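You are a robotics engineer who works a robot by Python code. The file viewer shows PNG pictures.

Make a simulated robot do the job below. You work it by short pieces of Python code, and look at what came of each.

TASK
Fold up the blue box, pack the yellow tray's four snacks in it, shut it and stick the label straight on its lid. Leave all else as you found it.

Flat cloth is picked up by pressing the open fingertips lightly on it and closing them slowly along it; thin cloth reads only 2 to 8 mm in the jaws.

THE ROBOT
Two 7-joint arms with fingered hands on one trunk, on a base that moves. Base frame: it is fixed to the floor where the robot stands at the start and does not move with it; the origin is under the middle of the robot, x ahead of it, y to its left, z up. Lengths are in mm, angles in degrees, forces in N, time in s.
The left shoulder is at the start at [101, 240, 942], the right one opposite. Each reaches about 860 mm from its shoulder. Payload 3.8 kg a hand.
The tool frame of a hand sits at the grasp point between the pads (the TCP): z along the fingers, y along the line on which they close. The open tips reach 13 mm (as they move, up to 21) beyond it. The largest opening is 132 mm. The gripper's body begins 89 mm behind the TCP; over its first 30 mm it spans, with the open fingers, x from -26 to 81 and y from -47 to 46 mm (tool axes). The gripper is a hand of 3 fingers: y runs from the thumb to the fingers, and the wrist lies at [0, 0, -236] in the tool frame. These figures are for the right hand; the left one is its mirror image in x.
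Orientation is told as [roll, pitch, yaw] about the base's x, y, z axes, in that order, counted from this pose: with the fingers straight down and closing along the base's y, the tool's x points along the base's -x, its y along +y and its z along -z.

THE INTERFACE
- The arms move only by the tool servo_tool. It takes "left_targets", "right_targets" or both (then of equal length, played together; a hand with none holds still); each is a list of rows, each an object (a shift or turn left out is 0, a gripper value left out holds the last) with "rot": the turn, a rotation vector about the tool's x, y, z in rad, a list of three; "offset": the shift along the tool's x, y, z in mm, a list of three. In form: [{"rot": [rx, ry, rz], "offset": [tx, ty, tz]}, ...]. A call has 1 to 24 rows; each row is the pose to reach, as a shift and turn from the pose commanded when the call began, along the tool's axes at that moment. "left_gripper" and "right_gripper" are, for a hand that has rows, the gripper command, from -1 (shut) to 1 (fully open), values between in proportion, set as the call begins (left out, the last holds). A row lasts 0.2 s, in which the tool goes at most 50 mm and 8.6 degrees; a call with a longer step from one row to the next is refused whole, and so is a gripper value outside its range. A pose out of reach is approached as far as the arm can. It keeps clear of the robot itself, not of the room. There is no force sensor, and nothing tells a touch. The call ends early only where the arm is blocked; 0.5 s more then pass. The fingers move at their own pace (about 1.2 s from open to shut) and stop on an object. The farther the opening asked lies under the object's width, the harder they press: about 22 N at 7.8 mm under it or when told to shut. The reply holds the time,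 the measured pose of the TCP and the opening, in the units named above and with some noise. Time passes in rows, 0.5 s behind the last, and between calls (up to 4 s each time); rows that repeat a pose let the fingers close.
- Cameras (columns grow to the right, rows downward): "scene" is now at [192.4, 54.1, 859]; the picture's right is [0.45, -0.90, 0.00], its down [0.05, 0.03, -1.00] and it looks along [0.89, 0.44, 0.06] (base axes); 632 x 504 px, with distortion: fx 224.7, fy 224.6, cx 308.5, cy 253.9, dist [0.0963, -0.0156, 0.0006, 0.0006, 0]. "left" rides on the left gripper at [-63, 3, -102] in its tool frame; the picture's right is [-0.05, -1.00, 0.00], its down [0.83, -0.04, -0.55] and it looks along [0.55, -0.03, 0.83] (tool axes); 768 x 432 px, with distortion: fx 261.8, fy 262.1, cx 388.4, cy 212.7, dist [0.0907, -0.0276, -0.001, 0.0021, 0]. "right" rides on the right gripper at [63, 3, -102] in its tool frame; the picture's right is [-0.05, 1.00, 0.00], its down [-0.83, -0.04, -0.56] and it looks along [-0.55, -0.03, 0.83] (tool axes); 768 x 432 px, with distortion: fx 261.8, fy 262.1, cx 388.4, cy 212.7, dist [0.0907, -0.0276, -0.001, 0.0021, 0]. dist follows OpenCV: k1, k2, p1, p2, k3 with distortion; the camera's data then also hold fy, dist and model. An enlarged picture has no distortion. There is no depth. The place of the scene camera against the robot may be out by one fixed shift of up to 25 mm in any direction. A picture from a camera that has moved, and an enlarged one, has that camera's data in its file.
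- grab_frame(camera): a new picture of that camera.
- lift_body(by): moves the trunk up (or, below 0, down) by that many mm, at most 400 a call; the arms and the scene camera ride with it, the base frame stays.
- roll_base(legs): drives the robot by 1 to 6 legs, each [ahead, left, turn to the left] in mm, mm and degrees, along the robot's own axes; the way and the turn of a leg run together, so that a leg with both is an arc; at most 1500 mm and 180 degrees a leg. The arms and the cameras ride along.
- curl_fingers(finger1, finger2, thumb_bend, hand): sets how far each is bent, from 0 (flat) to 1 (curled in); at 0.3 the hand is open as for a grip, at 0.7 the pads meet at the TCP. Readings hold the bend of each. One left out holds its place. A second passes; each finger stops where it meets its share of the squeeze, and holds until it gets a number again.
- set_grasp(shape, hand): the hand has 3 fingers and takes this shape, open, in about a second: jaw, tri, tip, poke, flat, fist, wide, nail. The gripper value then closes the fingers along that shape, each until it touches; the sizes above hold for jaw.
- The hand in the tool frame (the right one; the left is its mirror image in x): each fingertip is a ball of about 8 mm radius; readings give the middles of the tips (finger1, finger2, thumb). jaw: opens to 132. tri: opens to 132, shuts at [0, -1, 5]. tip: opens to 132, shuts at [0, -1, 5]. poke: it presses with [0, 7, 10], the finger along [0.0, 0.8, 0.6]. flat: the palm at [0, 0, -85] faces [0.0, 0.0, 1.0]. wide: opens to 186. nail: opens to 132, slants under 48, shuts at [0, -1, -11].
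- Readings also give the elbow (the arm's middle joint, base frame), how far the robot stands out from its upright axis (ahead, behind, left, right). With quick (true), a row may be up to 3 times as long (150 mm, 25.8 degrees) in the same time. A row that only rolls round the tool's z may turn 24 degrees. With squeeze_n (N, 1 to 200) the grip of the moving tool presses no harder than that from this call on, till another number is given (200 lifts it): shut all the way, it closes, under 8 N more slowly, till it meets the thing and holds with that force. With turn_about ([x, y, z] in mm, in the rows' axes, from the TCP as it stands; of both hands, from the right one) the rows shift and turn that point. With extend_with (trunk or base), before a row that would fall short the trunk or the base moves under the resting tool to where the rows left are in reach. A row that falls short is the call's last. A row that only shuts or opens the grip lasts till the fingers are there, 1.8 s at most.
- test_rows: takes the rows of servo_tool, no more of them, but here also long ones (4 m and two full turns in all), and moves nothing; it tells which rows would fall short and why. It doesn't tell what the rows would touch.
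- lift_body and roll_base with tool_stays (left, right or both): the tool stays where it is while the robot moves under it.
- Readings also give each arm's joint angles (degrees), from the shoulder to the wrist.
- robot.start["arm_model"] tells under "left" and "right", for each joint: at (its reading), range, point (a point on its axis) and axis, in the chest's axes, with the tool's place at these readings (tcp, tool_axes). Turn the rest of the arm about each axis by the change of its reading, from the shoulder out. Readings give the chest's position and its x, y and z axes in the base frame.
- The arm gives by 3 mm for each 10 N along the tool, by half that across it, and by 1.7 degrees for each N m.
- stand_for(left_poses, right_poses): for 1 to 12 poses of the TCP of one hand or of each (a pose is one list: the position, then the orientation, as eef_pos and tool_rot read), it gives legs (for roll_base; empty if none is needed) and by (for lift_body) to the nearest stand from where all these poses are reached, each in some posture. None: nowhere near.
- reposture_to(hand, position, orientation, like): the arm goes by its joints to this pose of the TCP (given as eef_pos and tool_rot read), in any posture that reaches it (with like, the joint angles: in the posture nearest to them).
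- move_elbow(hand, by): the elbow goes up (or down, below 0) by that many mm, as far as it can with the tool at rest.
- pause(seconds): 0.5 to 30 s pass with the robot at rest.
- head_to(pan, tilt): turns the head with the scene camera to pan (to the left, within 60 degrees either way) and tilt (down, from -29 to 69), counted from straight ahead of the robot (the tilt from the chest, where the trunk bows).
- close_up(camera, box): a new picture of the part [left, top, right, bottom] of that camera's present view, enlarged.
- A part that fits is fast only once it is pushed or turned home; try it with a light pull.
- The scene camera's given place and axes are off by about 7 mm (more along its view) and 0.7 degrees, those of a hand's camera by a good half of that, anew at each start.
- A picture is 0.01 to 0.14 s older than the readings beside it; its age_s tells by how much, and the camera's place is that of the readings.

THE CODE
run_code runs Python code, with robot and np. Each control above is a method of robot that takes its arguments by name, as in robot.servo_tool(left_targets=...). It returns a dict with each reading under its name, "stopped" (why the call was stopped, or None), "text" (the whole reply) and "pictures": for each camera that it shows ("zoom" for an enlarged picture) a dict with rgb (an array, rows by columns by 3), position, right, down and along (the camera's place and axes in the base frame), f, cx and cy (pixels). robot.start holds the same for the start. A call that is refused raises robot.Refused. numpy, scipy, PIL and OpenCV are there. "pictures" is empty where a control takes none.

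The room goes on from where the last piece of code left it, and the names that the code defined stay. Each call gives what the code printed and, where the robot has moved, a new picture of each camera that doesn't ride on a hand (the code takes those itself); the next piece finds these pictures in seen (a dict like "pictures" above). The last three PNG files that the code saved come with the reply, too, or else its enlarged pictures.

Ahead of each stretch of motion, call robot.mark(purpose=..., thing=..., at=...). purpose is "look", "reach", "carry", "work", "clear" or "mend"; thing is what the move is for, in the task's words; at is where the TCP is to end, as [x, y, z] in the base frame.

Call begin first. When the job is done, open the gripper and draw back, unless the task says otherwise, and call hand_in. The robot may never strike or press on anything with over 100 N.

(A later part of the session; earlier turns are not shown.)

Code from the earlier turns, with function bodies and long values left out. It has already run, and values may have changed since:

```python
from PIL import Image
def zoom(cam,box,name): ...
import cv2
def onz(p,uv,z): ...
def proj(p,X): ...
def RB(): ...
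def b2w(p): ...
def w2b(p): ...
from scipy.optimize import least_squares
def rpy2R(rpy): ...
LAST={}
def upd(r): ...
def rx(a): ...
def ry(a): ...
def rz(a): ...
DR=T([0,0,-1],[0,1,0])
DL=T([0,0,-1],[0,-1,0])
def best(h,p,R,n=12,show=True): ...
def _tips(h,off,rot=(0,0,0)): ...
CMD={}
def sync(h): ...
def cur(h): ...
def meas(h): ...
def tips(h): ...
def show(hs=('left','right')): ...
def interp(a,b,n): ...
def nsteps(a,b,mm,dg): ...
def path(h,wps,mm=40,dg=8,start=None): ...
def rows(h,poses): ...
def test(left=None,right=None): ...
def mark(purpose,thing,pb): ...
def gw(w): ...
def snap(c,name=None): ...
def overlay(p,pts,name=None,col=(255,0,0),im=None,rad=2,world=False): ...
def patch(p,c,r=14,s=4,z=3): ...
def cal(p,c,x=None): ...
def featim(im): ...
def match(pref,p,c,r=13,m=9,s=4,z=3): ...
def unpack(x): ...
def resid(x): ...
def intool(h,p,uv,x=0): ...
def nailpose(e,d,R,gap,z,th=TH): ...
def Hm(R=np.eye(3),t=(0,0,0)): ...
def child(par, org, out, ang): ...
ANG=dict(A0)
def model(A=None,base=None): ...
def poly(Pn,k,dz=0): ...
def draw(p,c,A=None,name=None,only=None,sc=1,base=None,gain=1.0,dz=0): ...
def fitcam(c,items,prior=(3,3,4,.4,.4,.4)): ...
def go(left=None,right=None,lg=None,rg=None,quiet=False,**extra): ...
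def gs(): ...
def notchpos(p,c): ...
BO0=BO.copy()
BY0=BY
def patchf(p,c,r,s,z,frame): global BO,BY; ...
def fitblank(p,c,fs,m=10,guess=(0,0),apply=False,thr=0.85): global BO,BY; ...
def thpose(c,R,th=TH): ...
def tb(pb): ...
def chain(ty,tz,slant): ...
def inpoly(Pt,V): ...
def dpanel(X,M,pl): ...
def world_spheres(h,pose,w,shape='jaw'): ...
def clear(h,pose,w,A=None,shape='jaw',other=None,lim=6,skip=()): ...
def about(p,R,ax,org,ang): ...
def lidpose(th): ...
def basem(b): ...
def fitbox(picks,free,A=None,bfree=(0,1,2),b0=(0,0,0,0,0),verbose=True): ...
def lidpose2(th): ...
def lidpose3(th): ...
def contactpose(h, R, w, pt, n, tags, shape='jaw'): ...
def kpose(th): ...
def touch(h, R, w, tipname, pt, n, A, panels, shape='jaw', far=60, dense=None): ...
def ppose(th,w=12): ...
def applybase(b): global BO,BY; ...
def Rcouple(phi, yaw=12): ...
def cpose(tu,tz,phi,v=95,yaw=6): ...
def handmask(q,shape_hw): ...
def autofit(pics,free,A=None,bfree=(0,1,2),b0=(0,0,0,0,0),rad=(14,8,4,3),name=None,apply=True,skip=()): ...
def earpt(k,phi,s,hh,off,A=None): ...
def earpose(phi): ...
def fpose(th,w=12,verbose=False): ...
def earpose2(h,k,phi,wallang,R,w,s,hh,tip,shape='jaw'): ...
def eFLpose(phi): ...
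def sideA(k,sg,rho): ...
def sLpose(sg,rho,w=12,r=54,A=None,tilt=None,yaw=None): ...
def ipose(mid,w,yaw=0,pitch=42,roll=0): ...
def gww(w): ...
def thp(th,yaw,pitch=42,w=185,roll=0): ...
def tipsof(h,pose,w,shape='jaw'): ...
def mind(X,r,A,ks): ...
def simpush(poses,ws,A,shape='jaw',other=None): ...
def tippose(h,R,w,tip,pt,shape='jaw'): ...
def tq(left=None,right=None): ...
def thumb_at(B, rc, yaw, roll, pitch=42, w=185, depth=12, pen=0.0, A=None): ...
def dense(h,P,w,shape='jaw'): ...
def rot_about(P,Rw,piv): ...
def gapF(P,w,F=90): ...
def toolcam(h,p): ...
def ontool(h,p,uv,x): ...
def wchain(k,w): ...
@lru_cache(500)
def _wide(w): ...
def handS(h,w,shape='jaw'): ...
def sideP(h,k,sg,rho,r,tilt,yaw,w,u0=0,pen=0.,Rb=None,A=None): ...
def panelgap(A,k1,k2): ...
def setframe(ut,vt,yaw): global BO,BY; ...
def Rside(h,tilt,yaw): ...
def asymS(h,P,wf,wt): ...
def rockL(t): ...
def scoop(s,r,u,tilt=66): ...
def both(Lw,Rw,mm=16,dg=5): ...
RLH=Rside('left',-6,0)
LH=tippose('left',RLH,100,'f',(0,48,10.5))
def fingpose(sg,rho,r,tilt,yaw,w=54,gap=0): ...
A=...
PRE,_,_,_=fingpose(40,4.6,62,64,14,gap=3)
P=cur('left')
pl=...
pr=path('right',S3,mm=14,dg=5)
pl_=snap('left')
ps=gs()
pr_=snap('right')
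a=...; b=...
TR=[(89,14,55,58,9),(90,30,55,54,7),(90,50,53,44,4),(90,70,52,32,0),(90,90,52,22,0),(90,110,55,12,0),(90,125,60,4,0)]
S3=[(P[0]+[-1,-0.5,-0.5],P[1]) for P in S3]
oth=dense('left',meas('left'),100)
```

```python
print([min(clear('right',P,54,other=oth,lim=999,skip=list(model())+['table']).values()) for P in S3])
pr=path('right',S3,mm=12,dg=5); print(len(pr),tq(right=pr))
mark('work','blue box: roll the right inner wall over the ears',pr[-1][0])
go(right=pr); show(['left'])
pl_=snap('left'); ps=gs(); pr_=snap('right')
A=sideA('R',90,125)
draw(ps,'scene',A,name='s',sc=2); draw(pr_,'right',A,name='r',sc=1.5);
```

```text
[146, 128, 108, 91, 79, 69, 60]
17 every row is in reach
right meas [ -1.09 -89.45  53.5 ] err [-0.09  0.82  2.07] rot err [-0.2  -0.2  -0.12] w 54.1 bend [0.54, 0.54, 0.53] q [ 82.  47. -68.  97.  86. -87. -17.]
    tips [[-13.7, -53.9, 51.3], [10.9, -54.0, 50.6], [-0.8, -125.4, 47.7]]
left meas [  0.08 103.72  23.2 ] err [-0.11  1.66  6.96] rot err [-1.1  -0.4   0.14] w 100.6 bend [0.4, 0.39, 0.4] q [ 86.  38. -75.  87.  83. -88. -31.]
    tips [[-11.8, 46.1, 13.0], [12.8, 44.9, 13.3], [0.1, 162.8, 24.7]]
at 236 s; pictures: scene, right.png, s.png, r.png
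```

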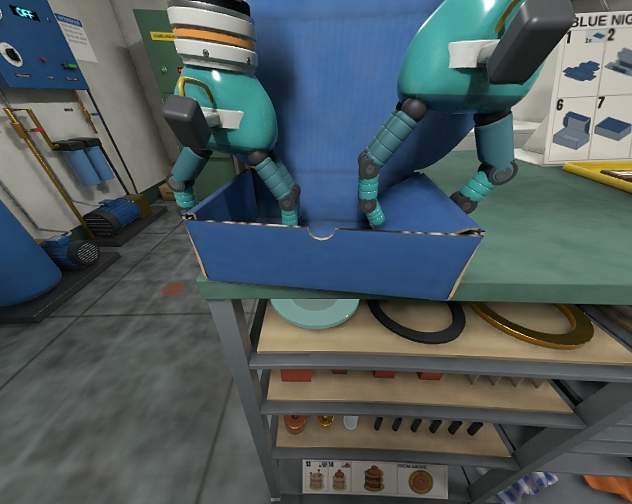

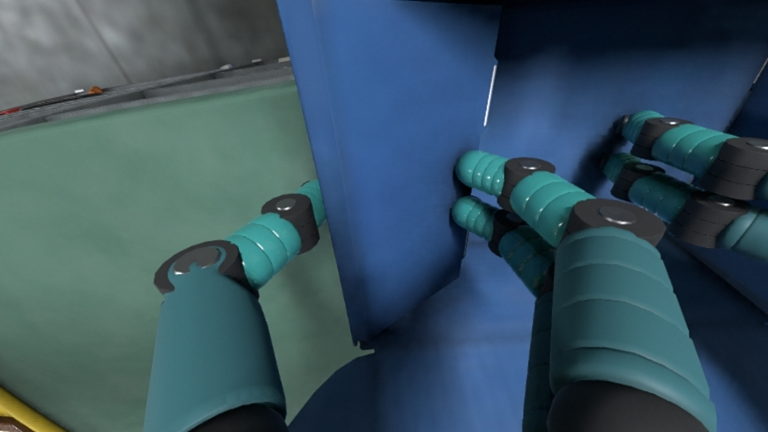

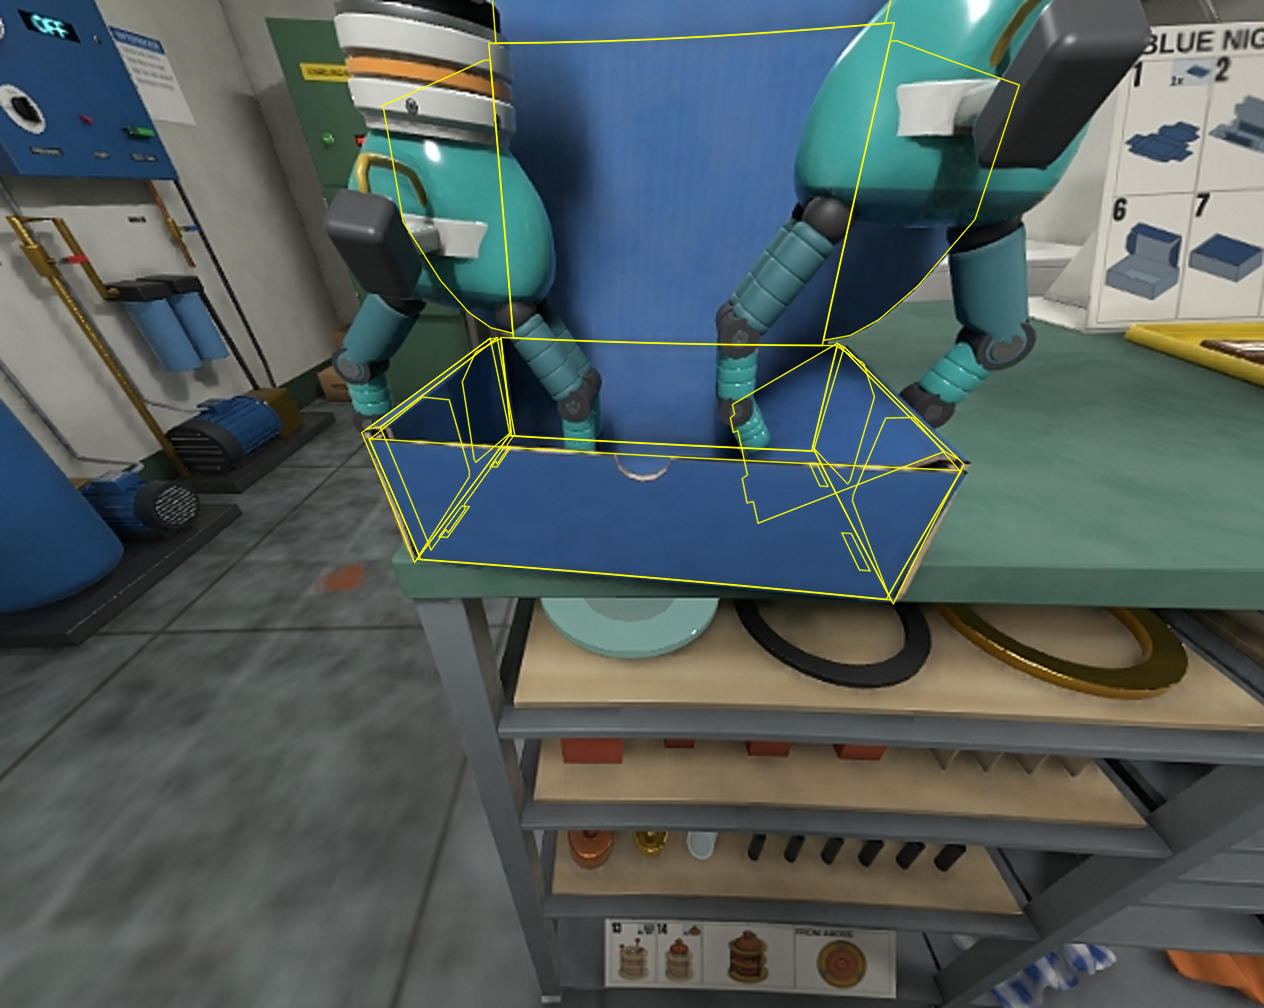

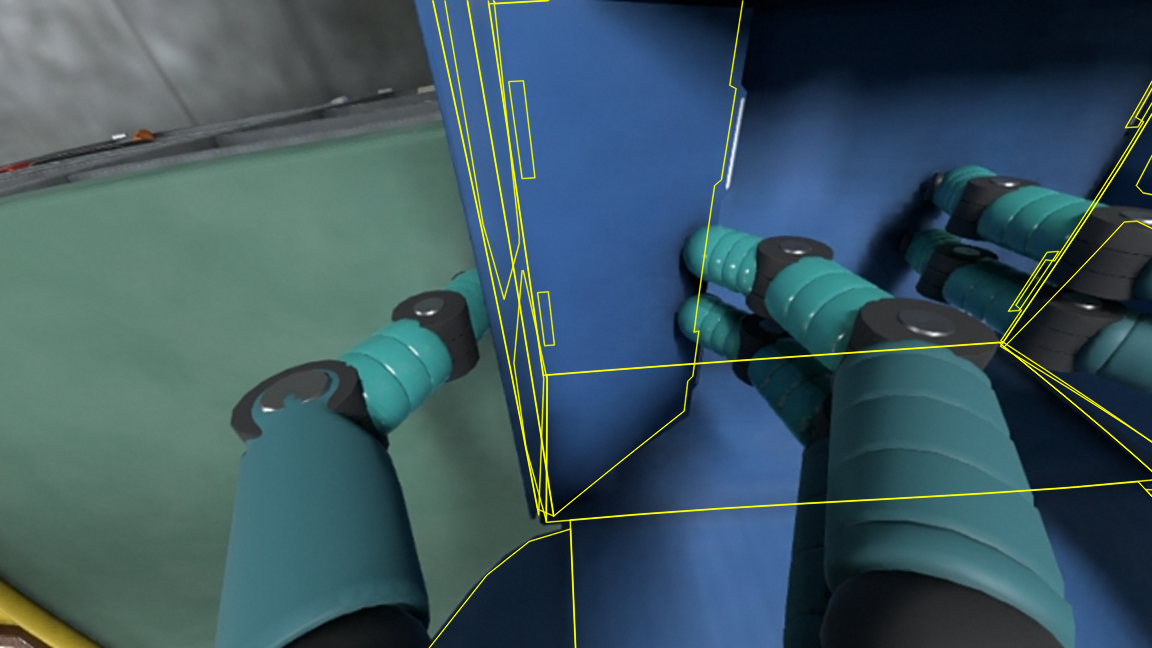

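```python
P=cur('right')
pr=interp(P,(np.array([0,-101,37.]),DR),6)+interp((np.array([0,-101,37.]),DR),(np.array([0,-112.2,35.]),DR),8)
mark('work','blue box: press the right inner wall out against the ears',pr[-1][0])
go(right=pr,rg=-1)
pr_=snap('right'); z1=zoom('scene',[440,205,500,253],'z1'); z2=zoom('right',[280,0,480,200],'z2'); Image.fromarray(np.clip(z2['rgb']*2.5,0,255).astype(np.uint8)).save('z2.png')
```

```text
right meas [   0.56 -111.2    37.8 ] err [0.56 1.   2.8 ] rot err [0.2  0.   0.18] w 20.6 bend [0.65, 0.65, 0.64] q [ 82.  48. -71.  97.  85. -87. -18.]
    tips [[-11.3, -93.7, 34.1], [12.7, -94.1, 34.2], [0.8, -126.9, 35.8]]
at 240 s; pictures: scene, right.png, z1.png, z2.png
```

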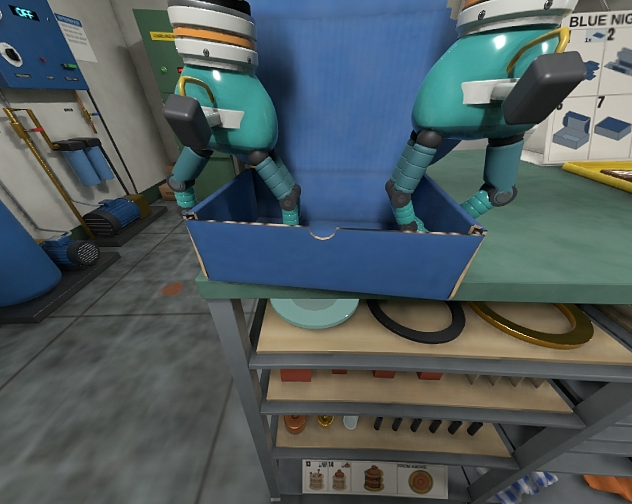

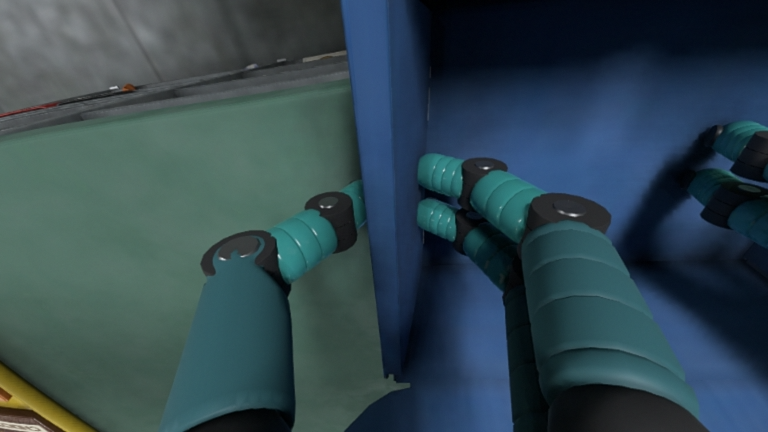

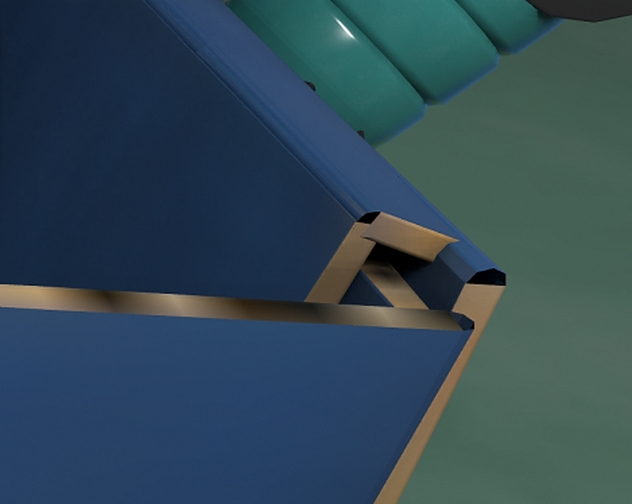

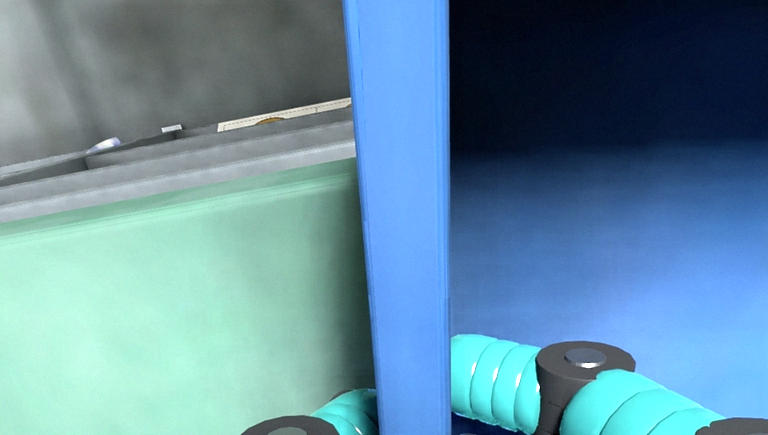

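```python
P=cur('right'); P1=(P[0]+[0,0,-6.5],P[1]); piv=P1[0]+[0,0,-3]
pr=path('right',[P1],mm=3.3)+[rot_about(P1,rx(-t),piv) for t in (4,8,12)]; print(tq(right=pr))
mark('work','blue box: press the right inner wall down into its slots',pr[-1][0])
go(right=pr)
pr_=snap('right'); z1=zoom('scene',[440,205,500,253],'z1'); z2=zoom('right',[340,0,468,140],'z2'); Image.fromarray(np.clip(z2['rgb']*3.5,0,255).astype(np.uint8)).save('z2.png')
```

```text
every row is in reach
right meas [   1.99 -113.17   33.1 ] err [ 1.99 -1.59  4.67] rot err [-0.   -0.5  -0.12] w 13.7 bend [0.71, 0.71, 0.66] q [ 86.  41. -76.  92.  83. -96. -14.]
    tips [[-8.7, -105.7, 28.5], [14.6, -104.7, 29.9], [2.5, -126.8, 32.8]]
at 242 s; pictures: scene, right.png, z1.png, z2.png
```

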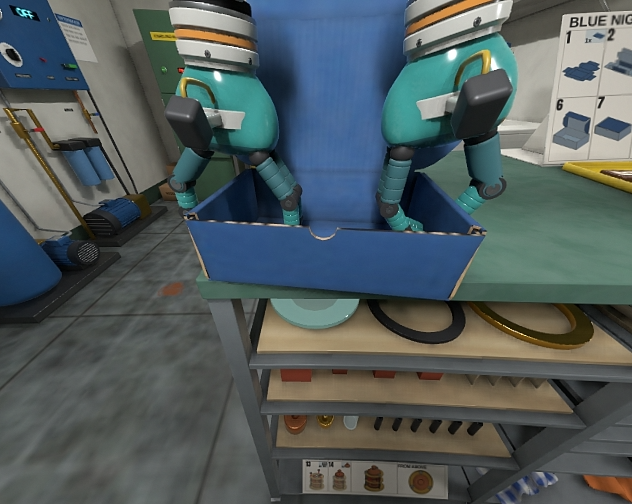

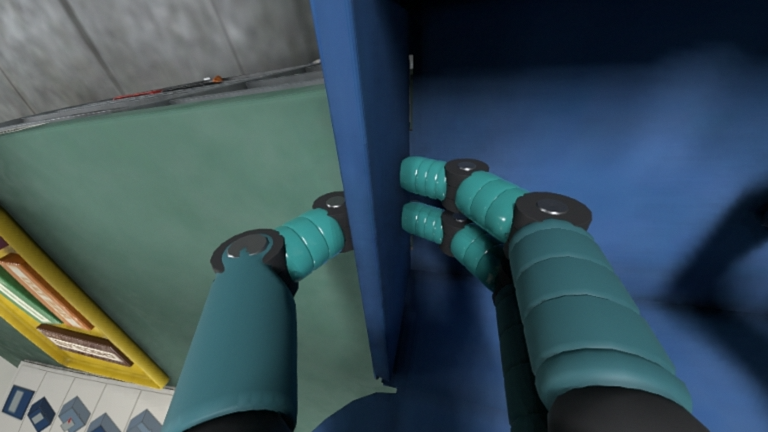

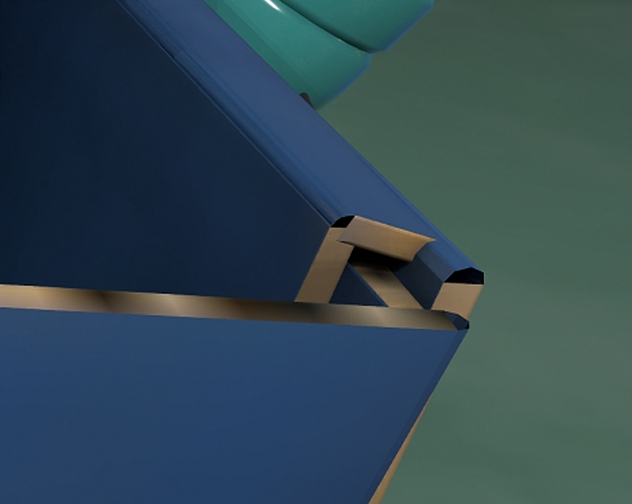

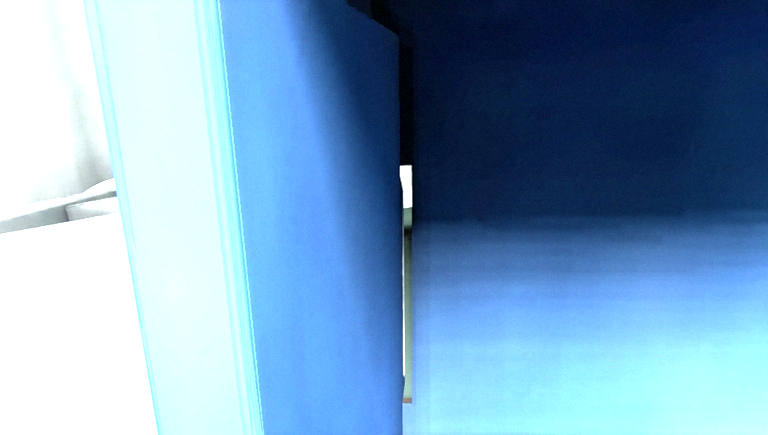

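```python
ANG.update({'sR':90,'r1R':79,'r2R':101,'eFR':90,'eBR':90})
q=cal(pr_,'right')
for uv in [(166,384),(80,292),(2,211)]: print(uv,tb(w2b(onz(q,uv,879.1+24))).round())
ps=gs(); qs=cal(ps,'scene')
for uv in [(564,165),(630,186)]: print(uv,tb(w2b(onz(qs,uv,879.1+24))).round())
print((np.array([LAST['robot x, y, heading'][0],LAST['robot x, y, heading'][1],879.1])-BO0)@rz(BY0) if 'robot x, y, heading' in LAST else list(LAST))
z1=zoom('right',[0,200,240,432],'z1'); z2=zoom('scene',[535,0,632,200],'z2')
```

```text
(166, 384) [ 158. -291.   24.]
(80, 292) [ -31. -250.   24.]
(2, 211) [-124. -235.   24.]
(564, 165) [ 144. -286.   24.]
(630, 186) [  18. -270.   24.]
[-592.95  203.34    0.  ]
at 242 s; pictures: z1.png, z2.png
```

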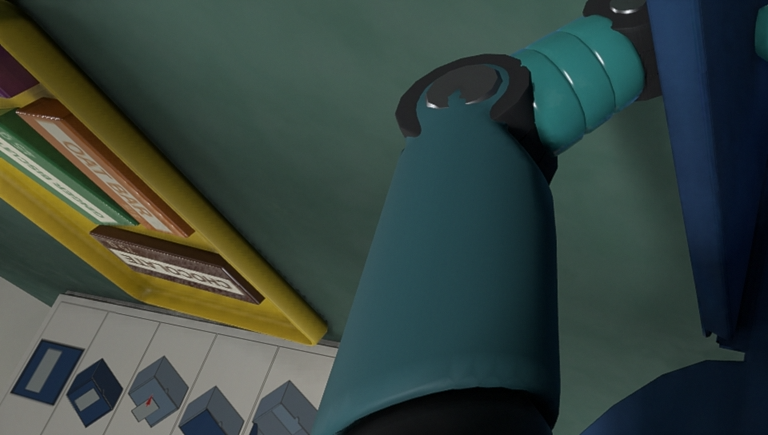

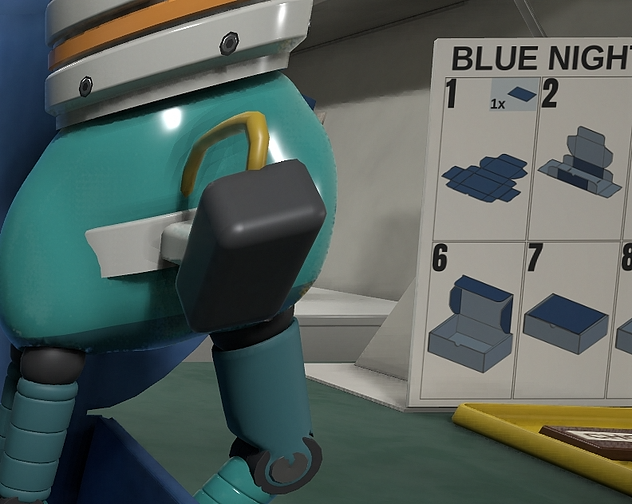

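```python
Pgrip=(np.array([0.,-111.6,37.]),DR)
PRw=(CMD['right'][0].copy(),CMD['right'][1].copy())
Pl=cur('left'); up1=(Pl[0]+[0,0,40],Pl[1]); up1w=(b2w(up1[0]),RB()@up1[1]); g0w=(b2w(Pgrip[0]),RB()@DR)
setframe(-101,202,0)
tow=lambda Pw:(w2b(Pw[0]),RB().T@Pw[1])
pl=path('left',[(*tow(up1w),22),((-15,115,118),DL),((-30,200,165),rz(-20)@DL)],mm=36)
pr=interp(cur('right'),tow(g0w),3); pr+=path('right',[Pgrip],mm=9,dg=2,start=pr[-1])
print(len(pl),len(pr),tq(left=pl,right=pr))
mark('carry','blue box',Pgrip[0])
go(left=pl,right=pr)
ps=gs(); a,b=autofit([(ps,'scene')],['front','back','lid'],apply=False); draw(ps,'scene',a,name='s',sc=2,base=basem(b));
```

```text
7 7 every row is in reach
left meas [-28.65 201.34 164.7 ] err [ 1.35  1.34 -0.3 ] rot err [ 0.13  0.06 -0.  ] w 100.7 bend [0.4, 0.4, 0.4] q [ 90.  62. -63. 100.  98. -98. -52.]
    tips [[-58.9, 151.7, 158.5], [-37.6, 143.6, 159.9], [-8.2, 256.7, 161.2]]
right meas [  -0.31 -110.87   36.3 ] err [-0.31  0.73 -0.7 ] rot err [-0.  -0.1  0. ] w 13.1 bend [0.7, 0.7, 0.67] q [ 83.  44. -70.  90.  85. -88. -28.]
    tips [[-12.5, -101.3, 32.8], [11.7, -100.8, 33.4], [-0.0, -121.8, 34.8]]
{'front': 83.9, 'back': 72.7, 'lid': 11.1} base [-0.01  1.25  0.95  0.    0.  ] n 218 median res 0.76
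at 244 s; pictures: scene, s.png
```

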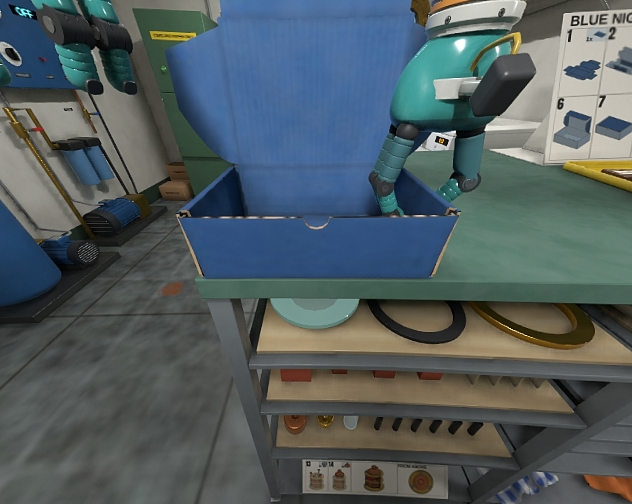

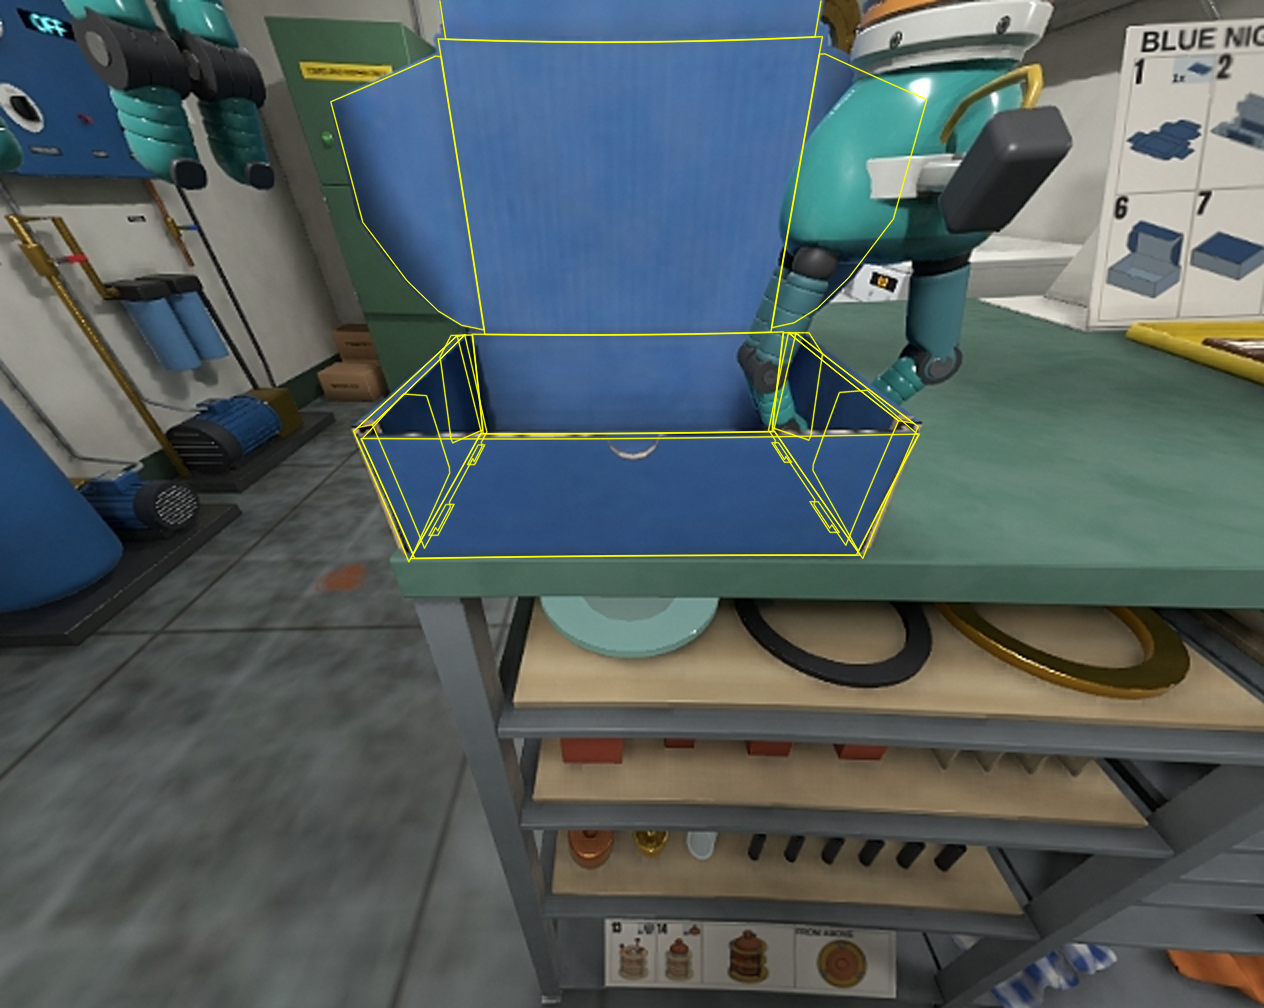

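```python
applybase([b[0],b[1],b[2]]); 
Pg=meas('right')
mark('carry','blue box',Pg[0]+[45,-258,0])
r=upd(robot.roll_base(legs=[[45,-258,0]])); print(r['stopped'],r['text'][:200]); sync('left'); sync('right')
# box frame rides with the gripping hand
pw=np.array(LAST['right_eef_pos'],float); Rw=rpy2R(LAST['right_tool_rot']); Rb=Rw@Pg[1].T; BY=float(np.degrees(np.arctan2(Rb[1,0],Rb[0,0]))); BO=pw-rz(BY)@Pg[0]; print('z',BO[2]); BO[2]=879.1
print(tb(np.zeros(3)),BY-BY0,LAST['robot x, y, heading']); show()
ps=gs(); pr_=snap('right'); pl_=snap('left'); a,b=autofit([(ps,'scene'),(pl_,'left')],['front','back','lid'],apply=False); draw(ps,'scene',a,name='s',sc=2,base=basem(b));
```

```text
box in table frame [-101.01  203.25    0.  ] 0.9
None t: 246.9
left_eef_pos: [641.0, 513.8, 1043.0]
left_tool_rot: [0.0, 0.0, 149.9]
left_grip_width: 100.7
left_shape: jaw
left_bend: [0.4, 0.4, 0.4]
left_fingertips: [[-11.4, 57.0, 6.1], [11.3, 57.3, 4.7]
z 880.2
[-53.93 -48.76   0.  ] 1.0468292439955658 [151.5, 397.0, -10.0]
left meas [-26.54 200.8  163.9 ] err [-0.1  -0.03 -1.69] rot err [-0.1  -0.1  -0.01] w 100.7 bend [0.4, 0.4, 0.4] q [ 89.  62. -63. 100.  98. -98. -52.]
    tips [[-57.6, 151.6, 157.8], [-36.5, 143.2, 159.2], [-5.2, 255.8, 160.3]]
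right meas [  -2.15 -112.1    37.4 ] err [ 0.02  0.09 -0.24] rot err [-0.09  0.02  0.02] w 11.6 bend [0.7, 0.69, 0.67] q [ 83.  44. -70.  90.  85. -88. -28.]
    tips [[-14.2, -102.3, 33.9], [9.7, -102.6, 33.5], [-2.0, -123.0, 35.9]]
{'front': 86.1, 'back': 76.2, 'lid': 5.9} base [-3.04  1.45 -0.08  0.    0.  ] n 417 median res 0.78
at 247 s; pictures: scene, right.png, left.png, s.png
```

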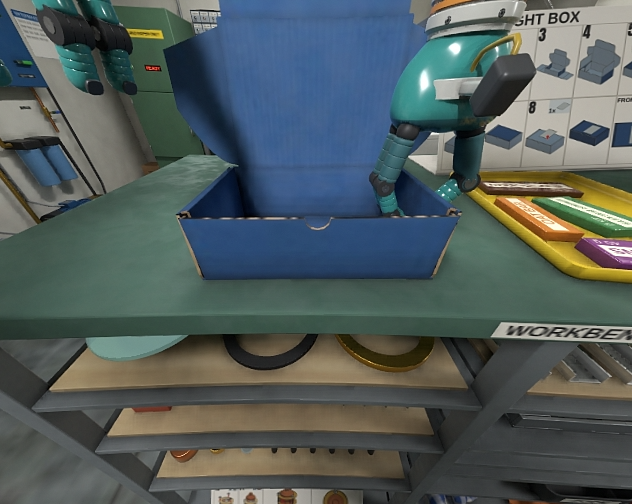

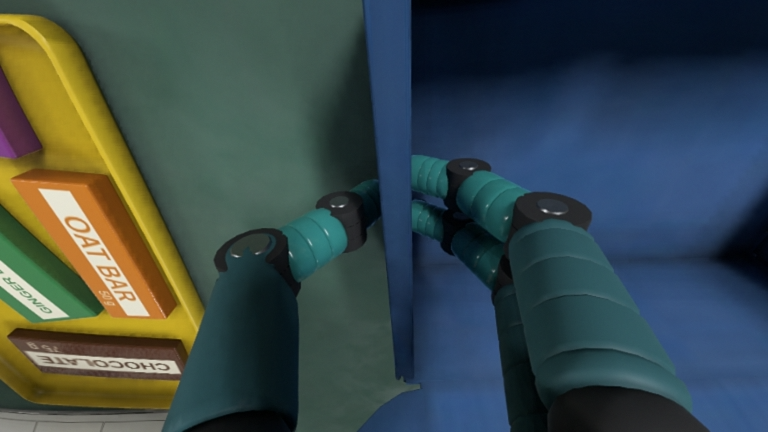

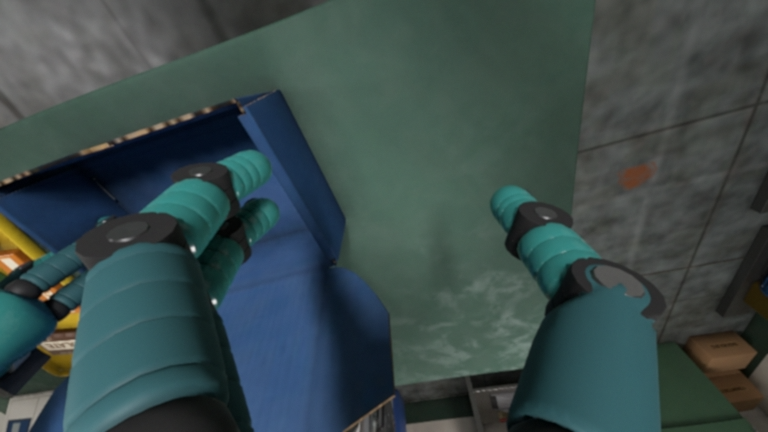

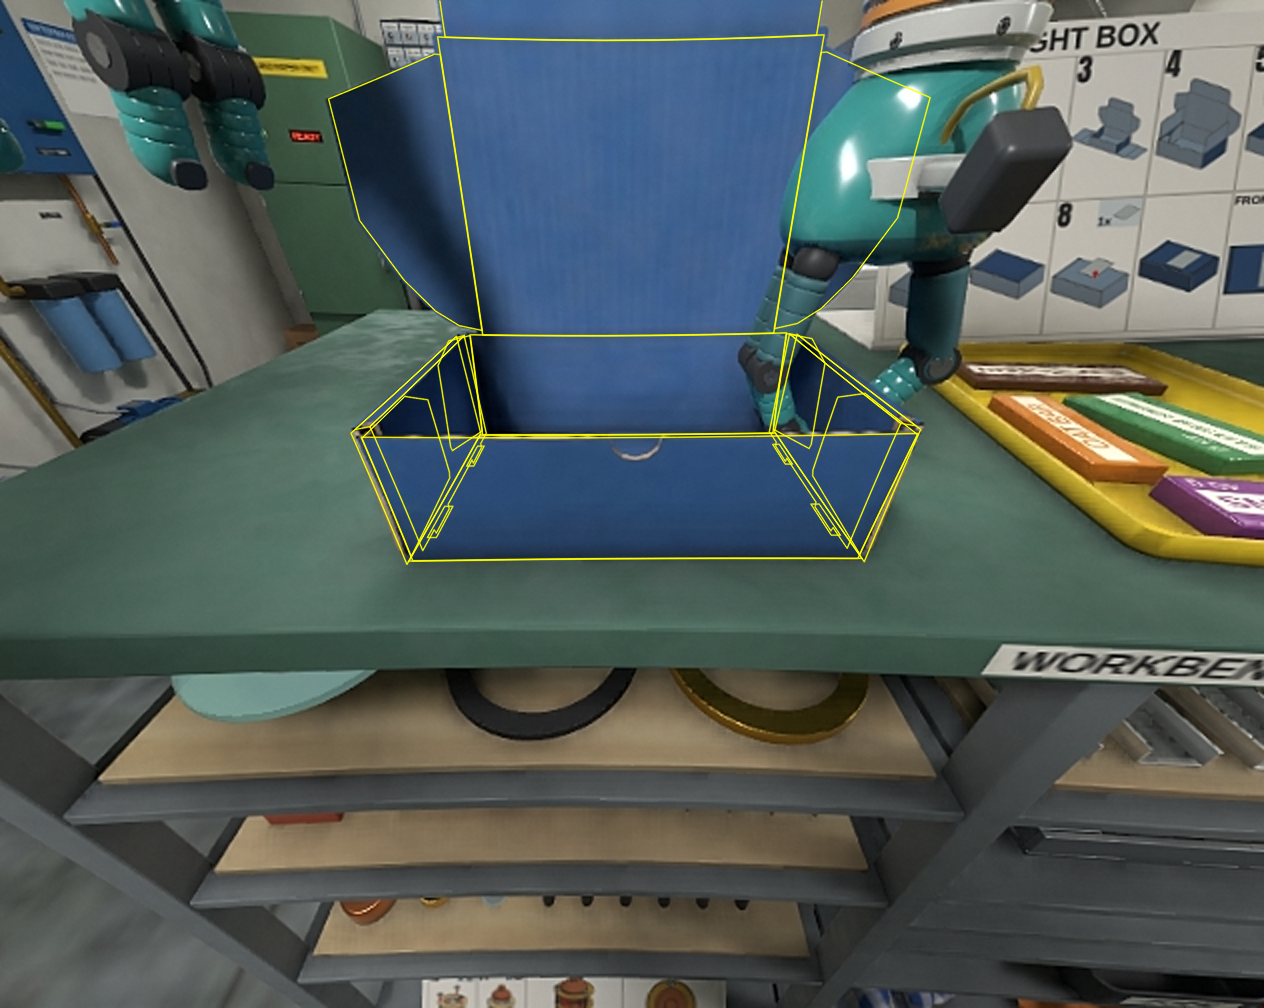

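```python
P=cur('right'); H1=tippose('right',DR,84,'f',(-2,-108.5,93))
pr=[P,(P[0]+[0,0,2],DR)]+path('right',[((-2,-113,99),DR),H1],mm=24,start=(P[0]+[0,0,2],DR))
for Q,w in zip(pr,np.interp(range(len(pr)),[0,6],[12,84])):
    c=clear('right',Q,w,lim=4,skip=('eFR','eBR'))
    if c: print(Q[0].round(),round(w),c)
print(len(pr),tq(right=pr))
mark('clear','blue box: right side wall',H1[0])
go(right=pr,rg=gww(84))
pr_=snap('right'); ps=gs()
draw(pr_,'right',name='r',sc=1.5); z1=zoom('scene',[380,150,480,235],'z1'); z2=zoom('scene',[425,190,485,238],'z2')
```

```text
[  -2. -112.   38.] 12 {'sR:th_tip': 2, 'r2R:f1_tip': 1, 'r2R:f2_tip': 1}
7 every row is in reach
right meas [  -3.16 -158.05   96.8 ] err [-1.16  0.45 -0.9 ] rot err [0.2  0.   0.05] w 83.4 bend [0.45, 0.45, 0.45] q [ 85.  52. -66.  93.  90. -93. -33.]
    tips [[-15.5, -107.9, 93.0], [9.1, -108.4, 92.2], [-3.4, -208.4, 92.1]]
at 250 s; pictures: scene, r.png, z1.png, z2.png
```

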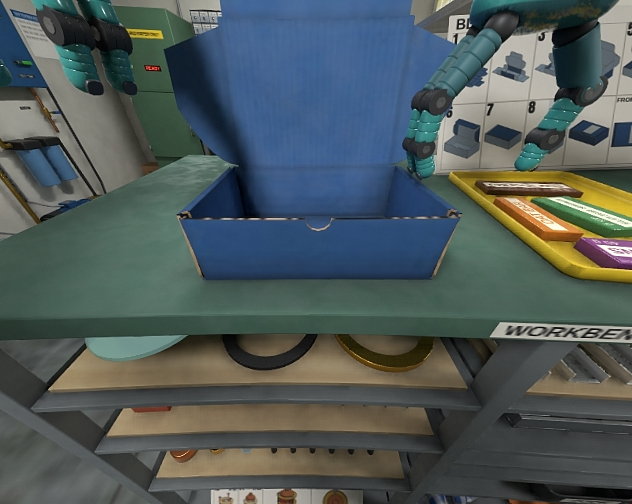

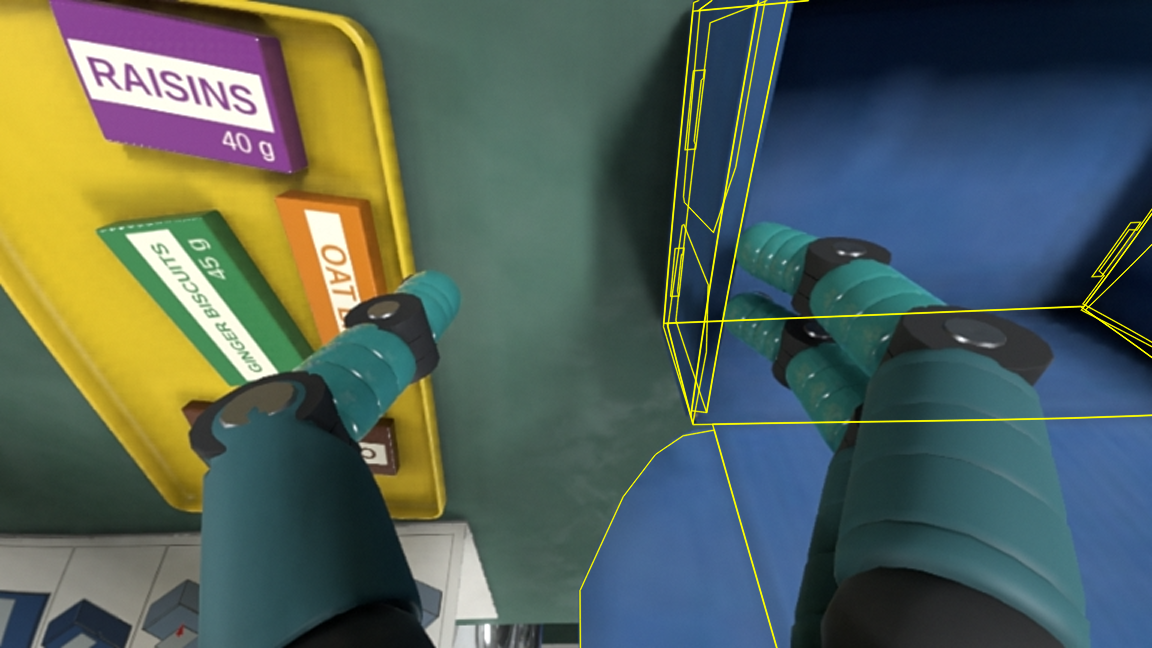

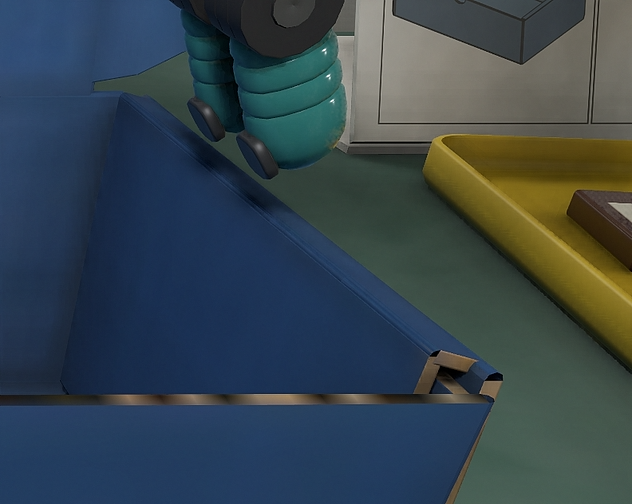

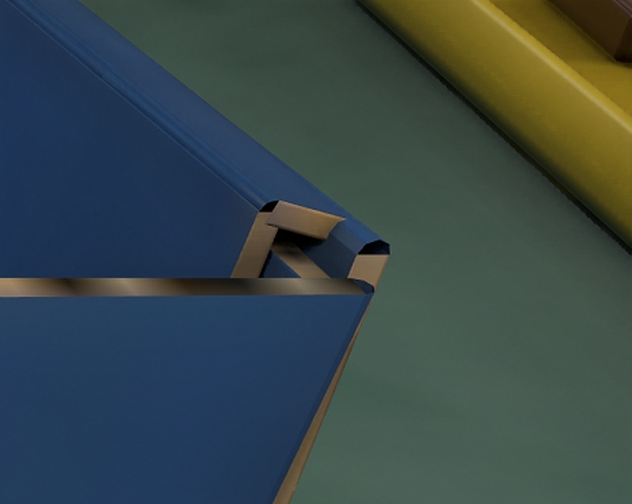

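```python
pA=pr_; zA1=zoom('right',[0,0,300,170],'zA1'); zA2=zoom('right',[40,110,340,350],'zA2')
P=cur('right'); pr=path('right',[(P[0]+[0,-0.5,-7],DR),(P[0]+[0,-0.5,-15],DR,4)])
mark('work','blue box: press the right wall top down',pr[-1][0])
go(right=pr)
z2=zoom('scene',[425,190,485,238],'z2'); zS=zoom('scene',[460,150,632,290],'zS'); ps=gs()
Image.fromarray(zA2['rgb']).save('zA2.png')
```

```text
right meas [  -1.72 -156.3    85.5 ] err [0.28 2.7  2.8 ] rot err [ 0.5  -0.1   0.15] w 83.2 bend [0.45, 0.44, 0.45] q [ 84.  52. -66.  92.  89. -92. -33.]
    tips [[-14.1, -106.2, 81.9], [10.5, -106.6, 81.2], [-1.9, -206.7, 80.6]]
at 251 s; pictures: scene, z2.png, zS.png, zA2.png
```

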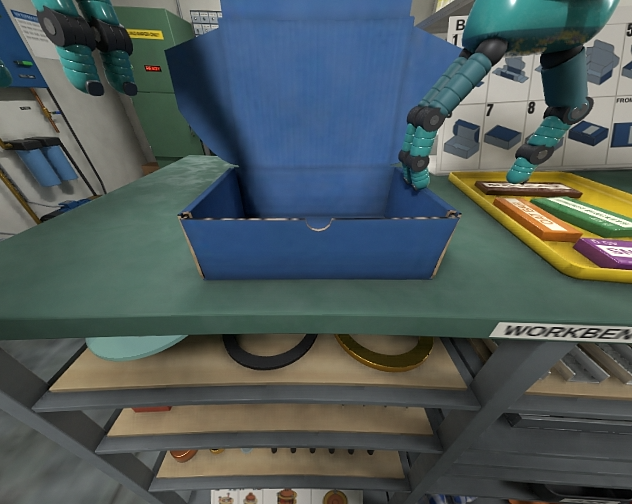

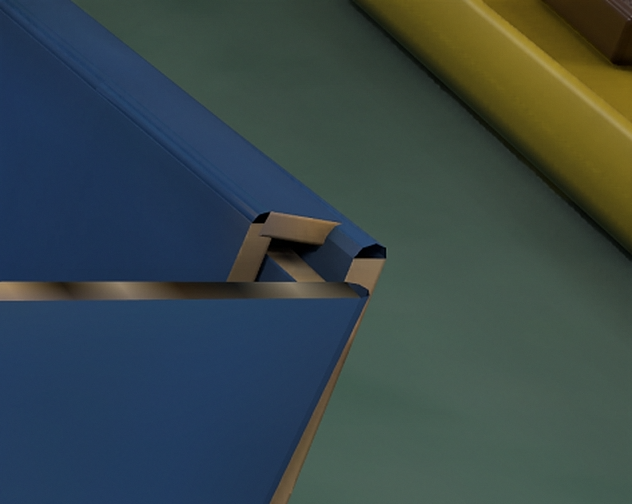

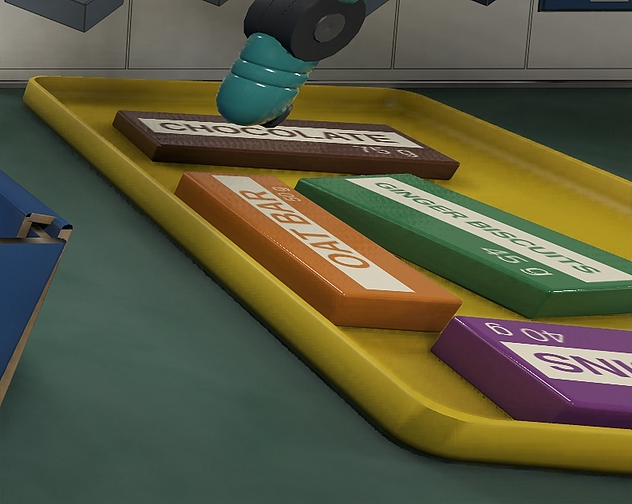

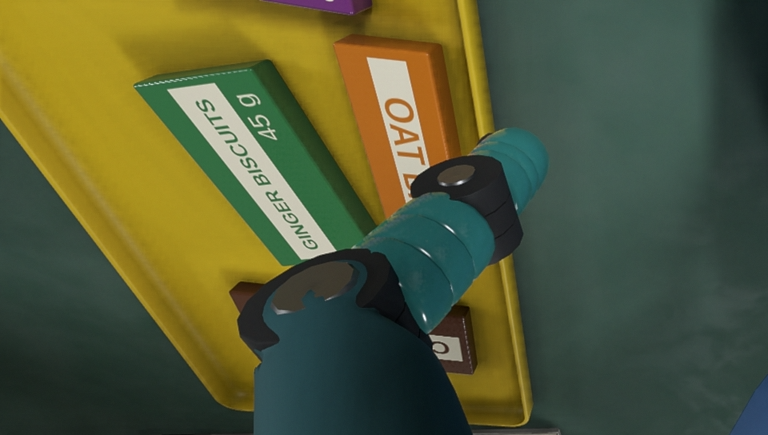

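```python
def corner(s,i,j,top):
    cx,cy,yw,L,W,Hh,z0=s; return np.array([cx,cy,z0+Hh*top])+rz(yw)@np.array([i*L/2,j*W/2,0])
def fitsn(picks,s0,free=range(7),pri=None):
    free=list(free); s0=np.array(s0,float); Q=[(cal(p,c),ijk,np.array(uv,float)) for p,c,ijk,uv in picks]
    def f(x):
        s=s0.copy(); s[free]=x; r=[]
        for q,ijk,uv in Q:
            X=b2w(corner(s,*ijk)); r+=list((proj(q,X)[0]-uv)*np.linalg.norm(X-q['position'])/q['f'])
        return np.r_[r,0.01*(x-s0[free]),0.3*(s[6]-s0[6])]
    o=least_squares(f,s0[free],loss='soft_l1'); s=s0.copy(); s[free]=o.x
    print(s.round(1),'res',np.linalg.norm(o.fun[:2*len(Q)].reshape(-1,2),axis=1).round(1)); return s
def drawsn(p,c,S,name,sc=1):
    q=cal(p,c); im=cv2.resize(p['rgb'],None,fx=sc,fy=sc,interpolation=cv2.INTER_CUBIC)
    for s in S:
        C=[(1,1),(1,-1),(-1,-1),(-1,1)]
        E=[(corner(s,*C[k],t),corner(s,*C[(k+1)%4],t)) for k in range(4) for t in (0,1)]+[(corner(s,*C[k],0),corner(s,*C[k],1)) for k in range(4)]
        for a_,b_ in E:
            U=(proj(q,b2w(np.linspace(a_,b_,6)))+0.5)*sc-0.5
            for u0,u1 in zip(U[:-1],U[1:]):
                if max(abs(u0).max(),abs(u1).max())<3000: cv2.line(im,tuple((u0*16).astype(int).tolist()),tuple((u1*16).astype(int).tolist()),(0,255,255),1,cv2.LINE_AA,4)
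    Image.fromarray(im).save(name+'.png')
k=1/1.5
SN={}
SN['oat']=fitsn([(zS,'scene',(1,1,1),(184,172)),(zS,'scene',(1,-1,1),(273,176)),(zS,'scene',(-1,1,1),(346,296)),(zS,'scene',(-1,-1,1),(462,299)),(zS,'scene',(-1,1,0),(336,326)),(zS,'scene',(-1,-1,0),(445,331)),(zA2,'right',(-1,-1,1),(335,42))],[40,-285,-5,120,35,14,4])
SN['ginger']=fitsn([(zS,'scene',(1,1,1),(299,179)),(zS,'scene',(1,-1,1),(412,174)),(zS,'scene',(-1,1,1),(553,290)),(zS,'scene',(-1,1,0),(535,318)),(zA2,'right',(-1,-1,1),(134,86)),(zA2,'right',(-1,1,1),(252,68)),(zA2,'right',(-1,1,0),(270,61)),(zA2,'right',(1,-1,1),(283,265))],[40,-350,15,120,45,18,4])
SN['choc']=fitsn([(zS,'scene',(1,1,1),(118,111)),(zS,'scene',(-1,1,1),(388,122)),(zS,'scene',(1,-1,1),(157,146)),(zS,'scene',(-1,-1,1),(460,162)),(zS,'scene',(1,-1,0),(152,161)),(zS,'scene',(-1,-1,0),(451,180))][::1],[150,-355,-97+180,140,55,12,4]) if 0 else None
SN['choc']=fitsn([(zS,'scene',(1,-1,1),(118,111)),(zS,'scene',(-1,-1,1),(388,122)),(zS,'scene',(1,1,1),(157,146)),(zS,'scene',(-1,1,1),(460,162)),(zS,'scene',(1,1,0),(152,161)),(zS,'scene',(-1,1,0),(451,180)),(zA2,'right',(1,-1,1),(466,374)),(zA2,'right',(-1,1,1),(229,292))],[150,-355,83,140,55,12,4])
SN['raisins']=fitsn([(zS,'scene',(1,-1,1),(455,317)),(zS,'scene',(1,1,1),(566,397)),(zS,'scene',(1,-1,0),(430,350)),(pA,'right',(1,1,1),(262*k,38*k)),(pA,'right',(1,-1,1),(287*k,172*k)),(pA,'right',(-1,-1,1),(104*k,140*k))],[-55,-310,80,85,55,18,4])
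S=list(SN.values()); drawsn(zS,'scene',S,'a',1.5); drawsn(pA,'right',S,'b',1.5); drawsn(zA2,'right',S,'c',1.3)
```

```text
[  41.5 -292.9   -9.   109.5   34.3   10.7    5.2] res [0.7 1.1 0.6 1.9 3.3 1.1 3.2]
[  45.3 -359.7    5.4   98.1   50.    10.8    4.4] res [0.3 4.7 2.4 4.4 0.9 3.  2.2 1. ]
[ 158.5 -371.9   77.6  125.5   53.9    7.8    3.3] res [0.6 2.6 1.3 1.1 0.5 1.2 1.8 3.6]
[ -55.4 -316.    77.1   68.1   46.    13.     4.4] res [1.1 1.2 0.7 4.2 0.4 1.8]
at 251 s; pictures: a.png, b.png, c.png
```

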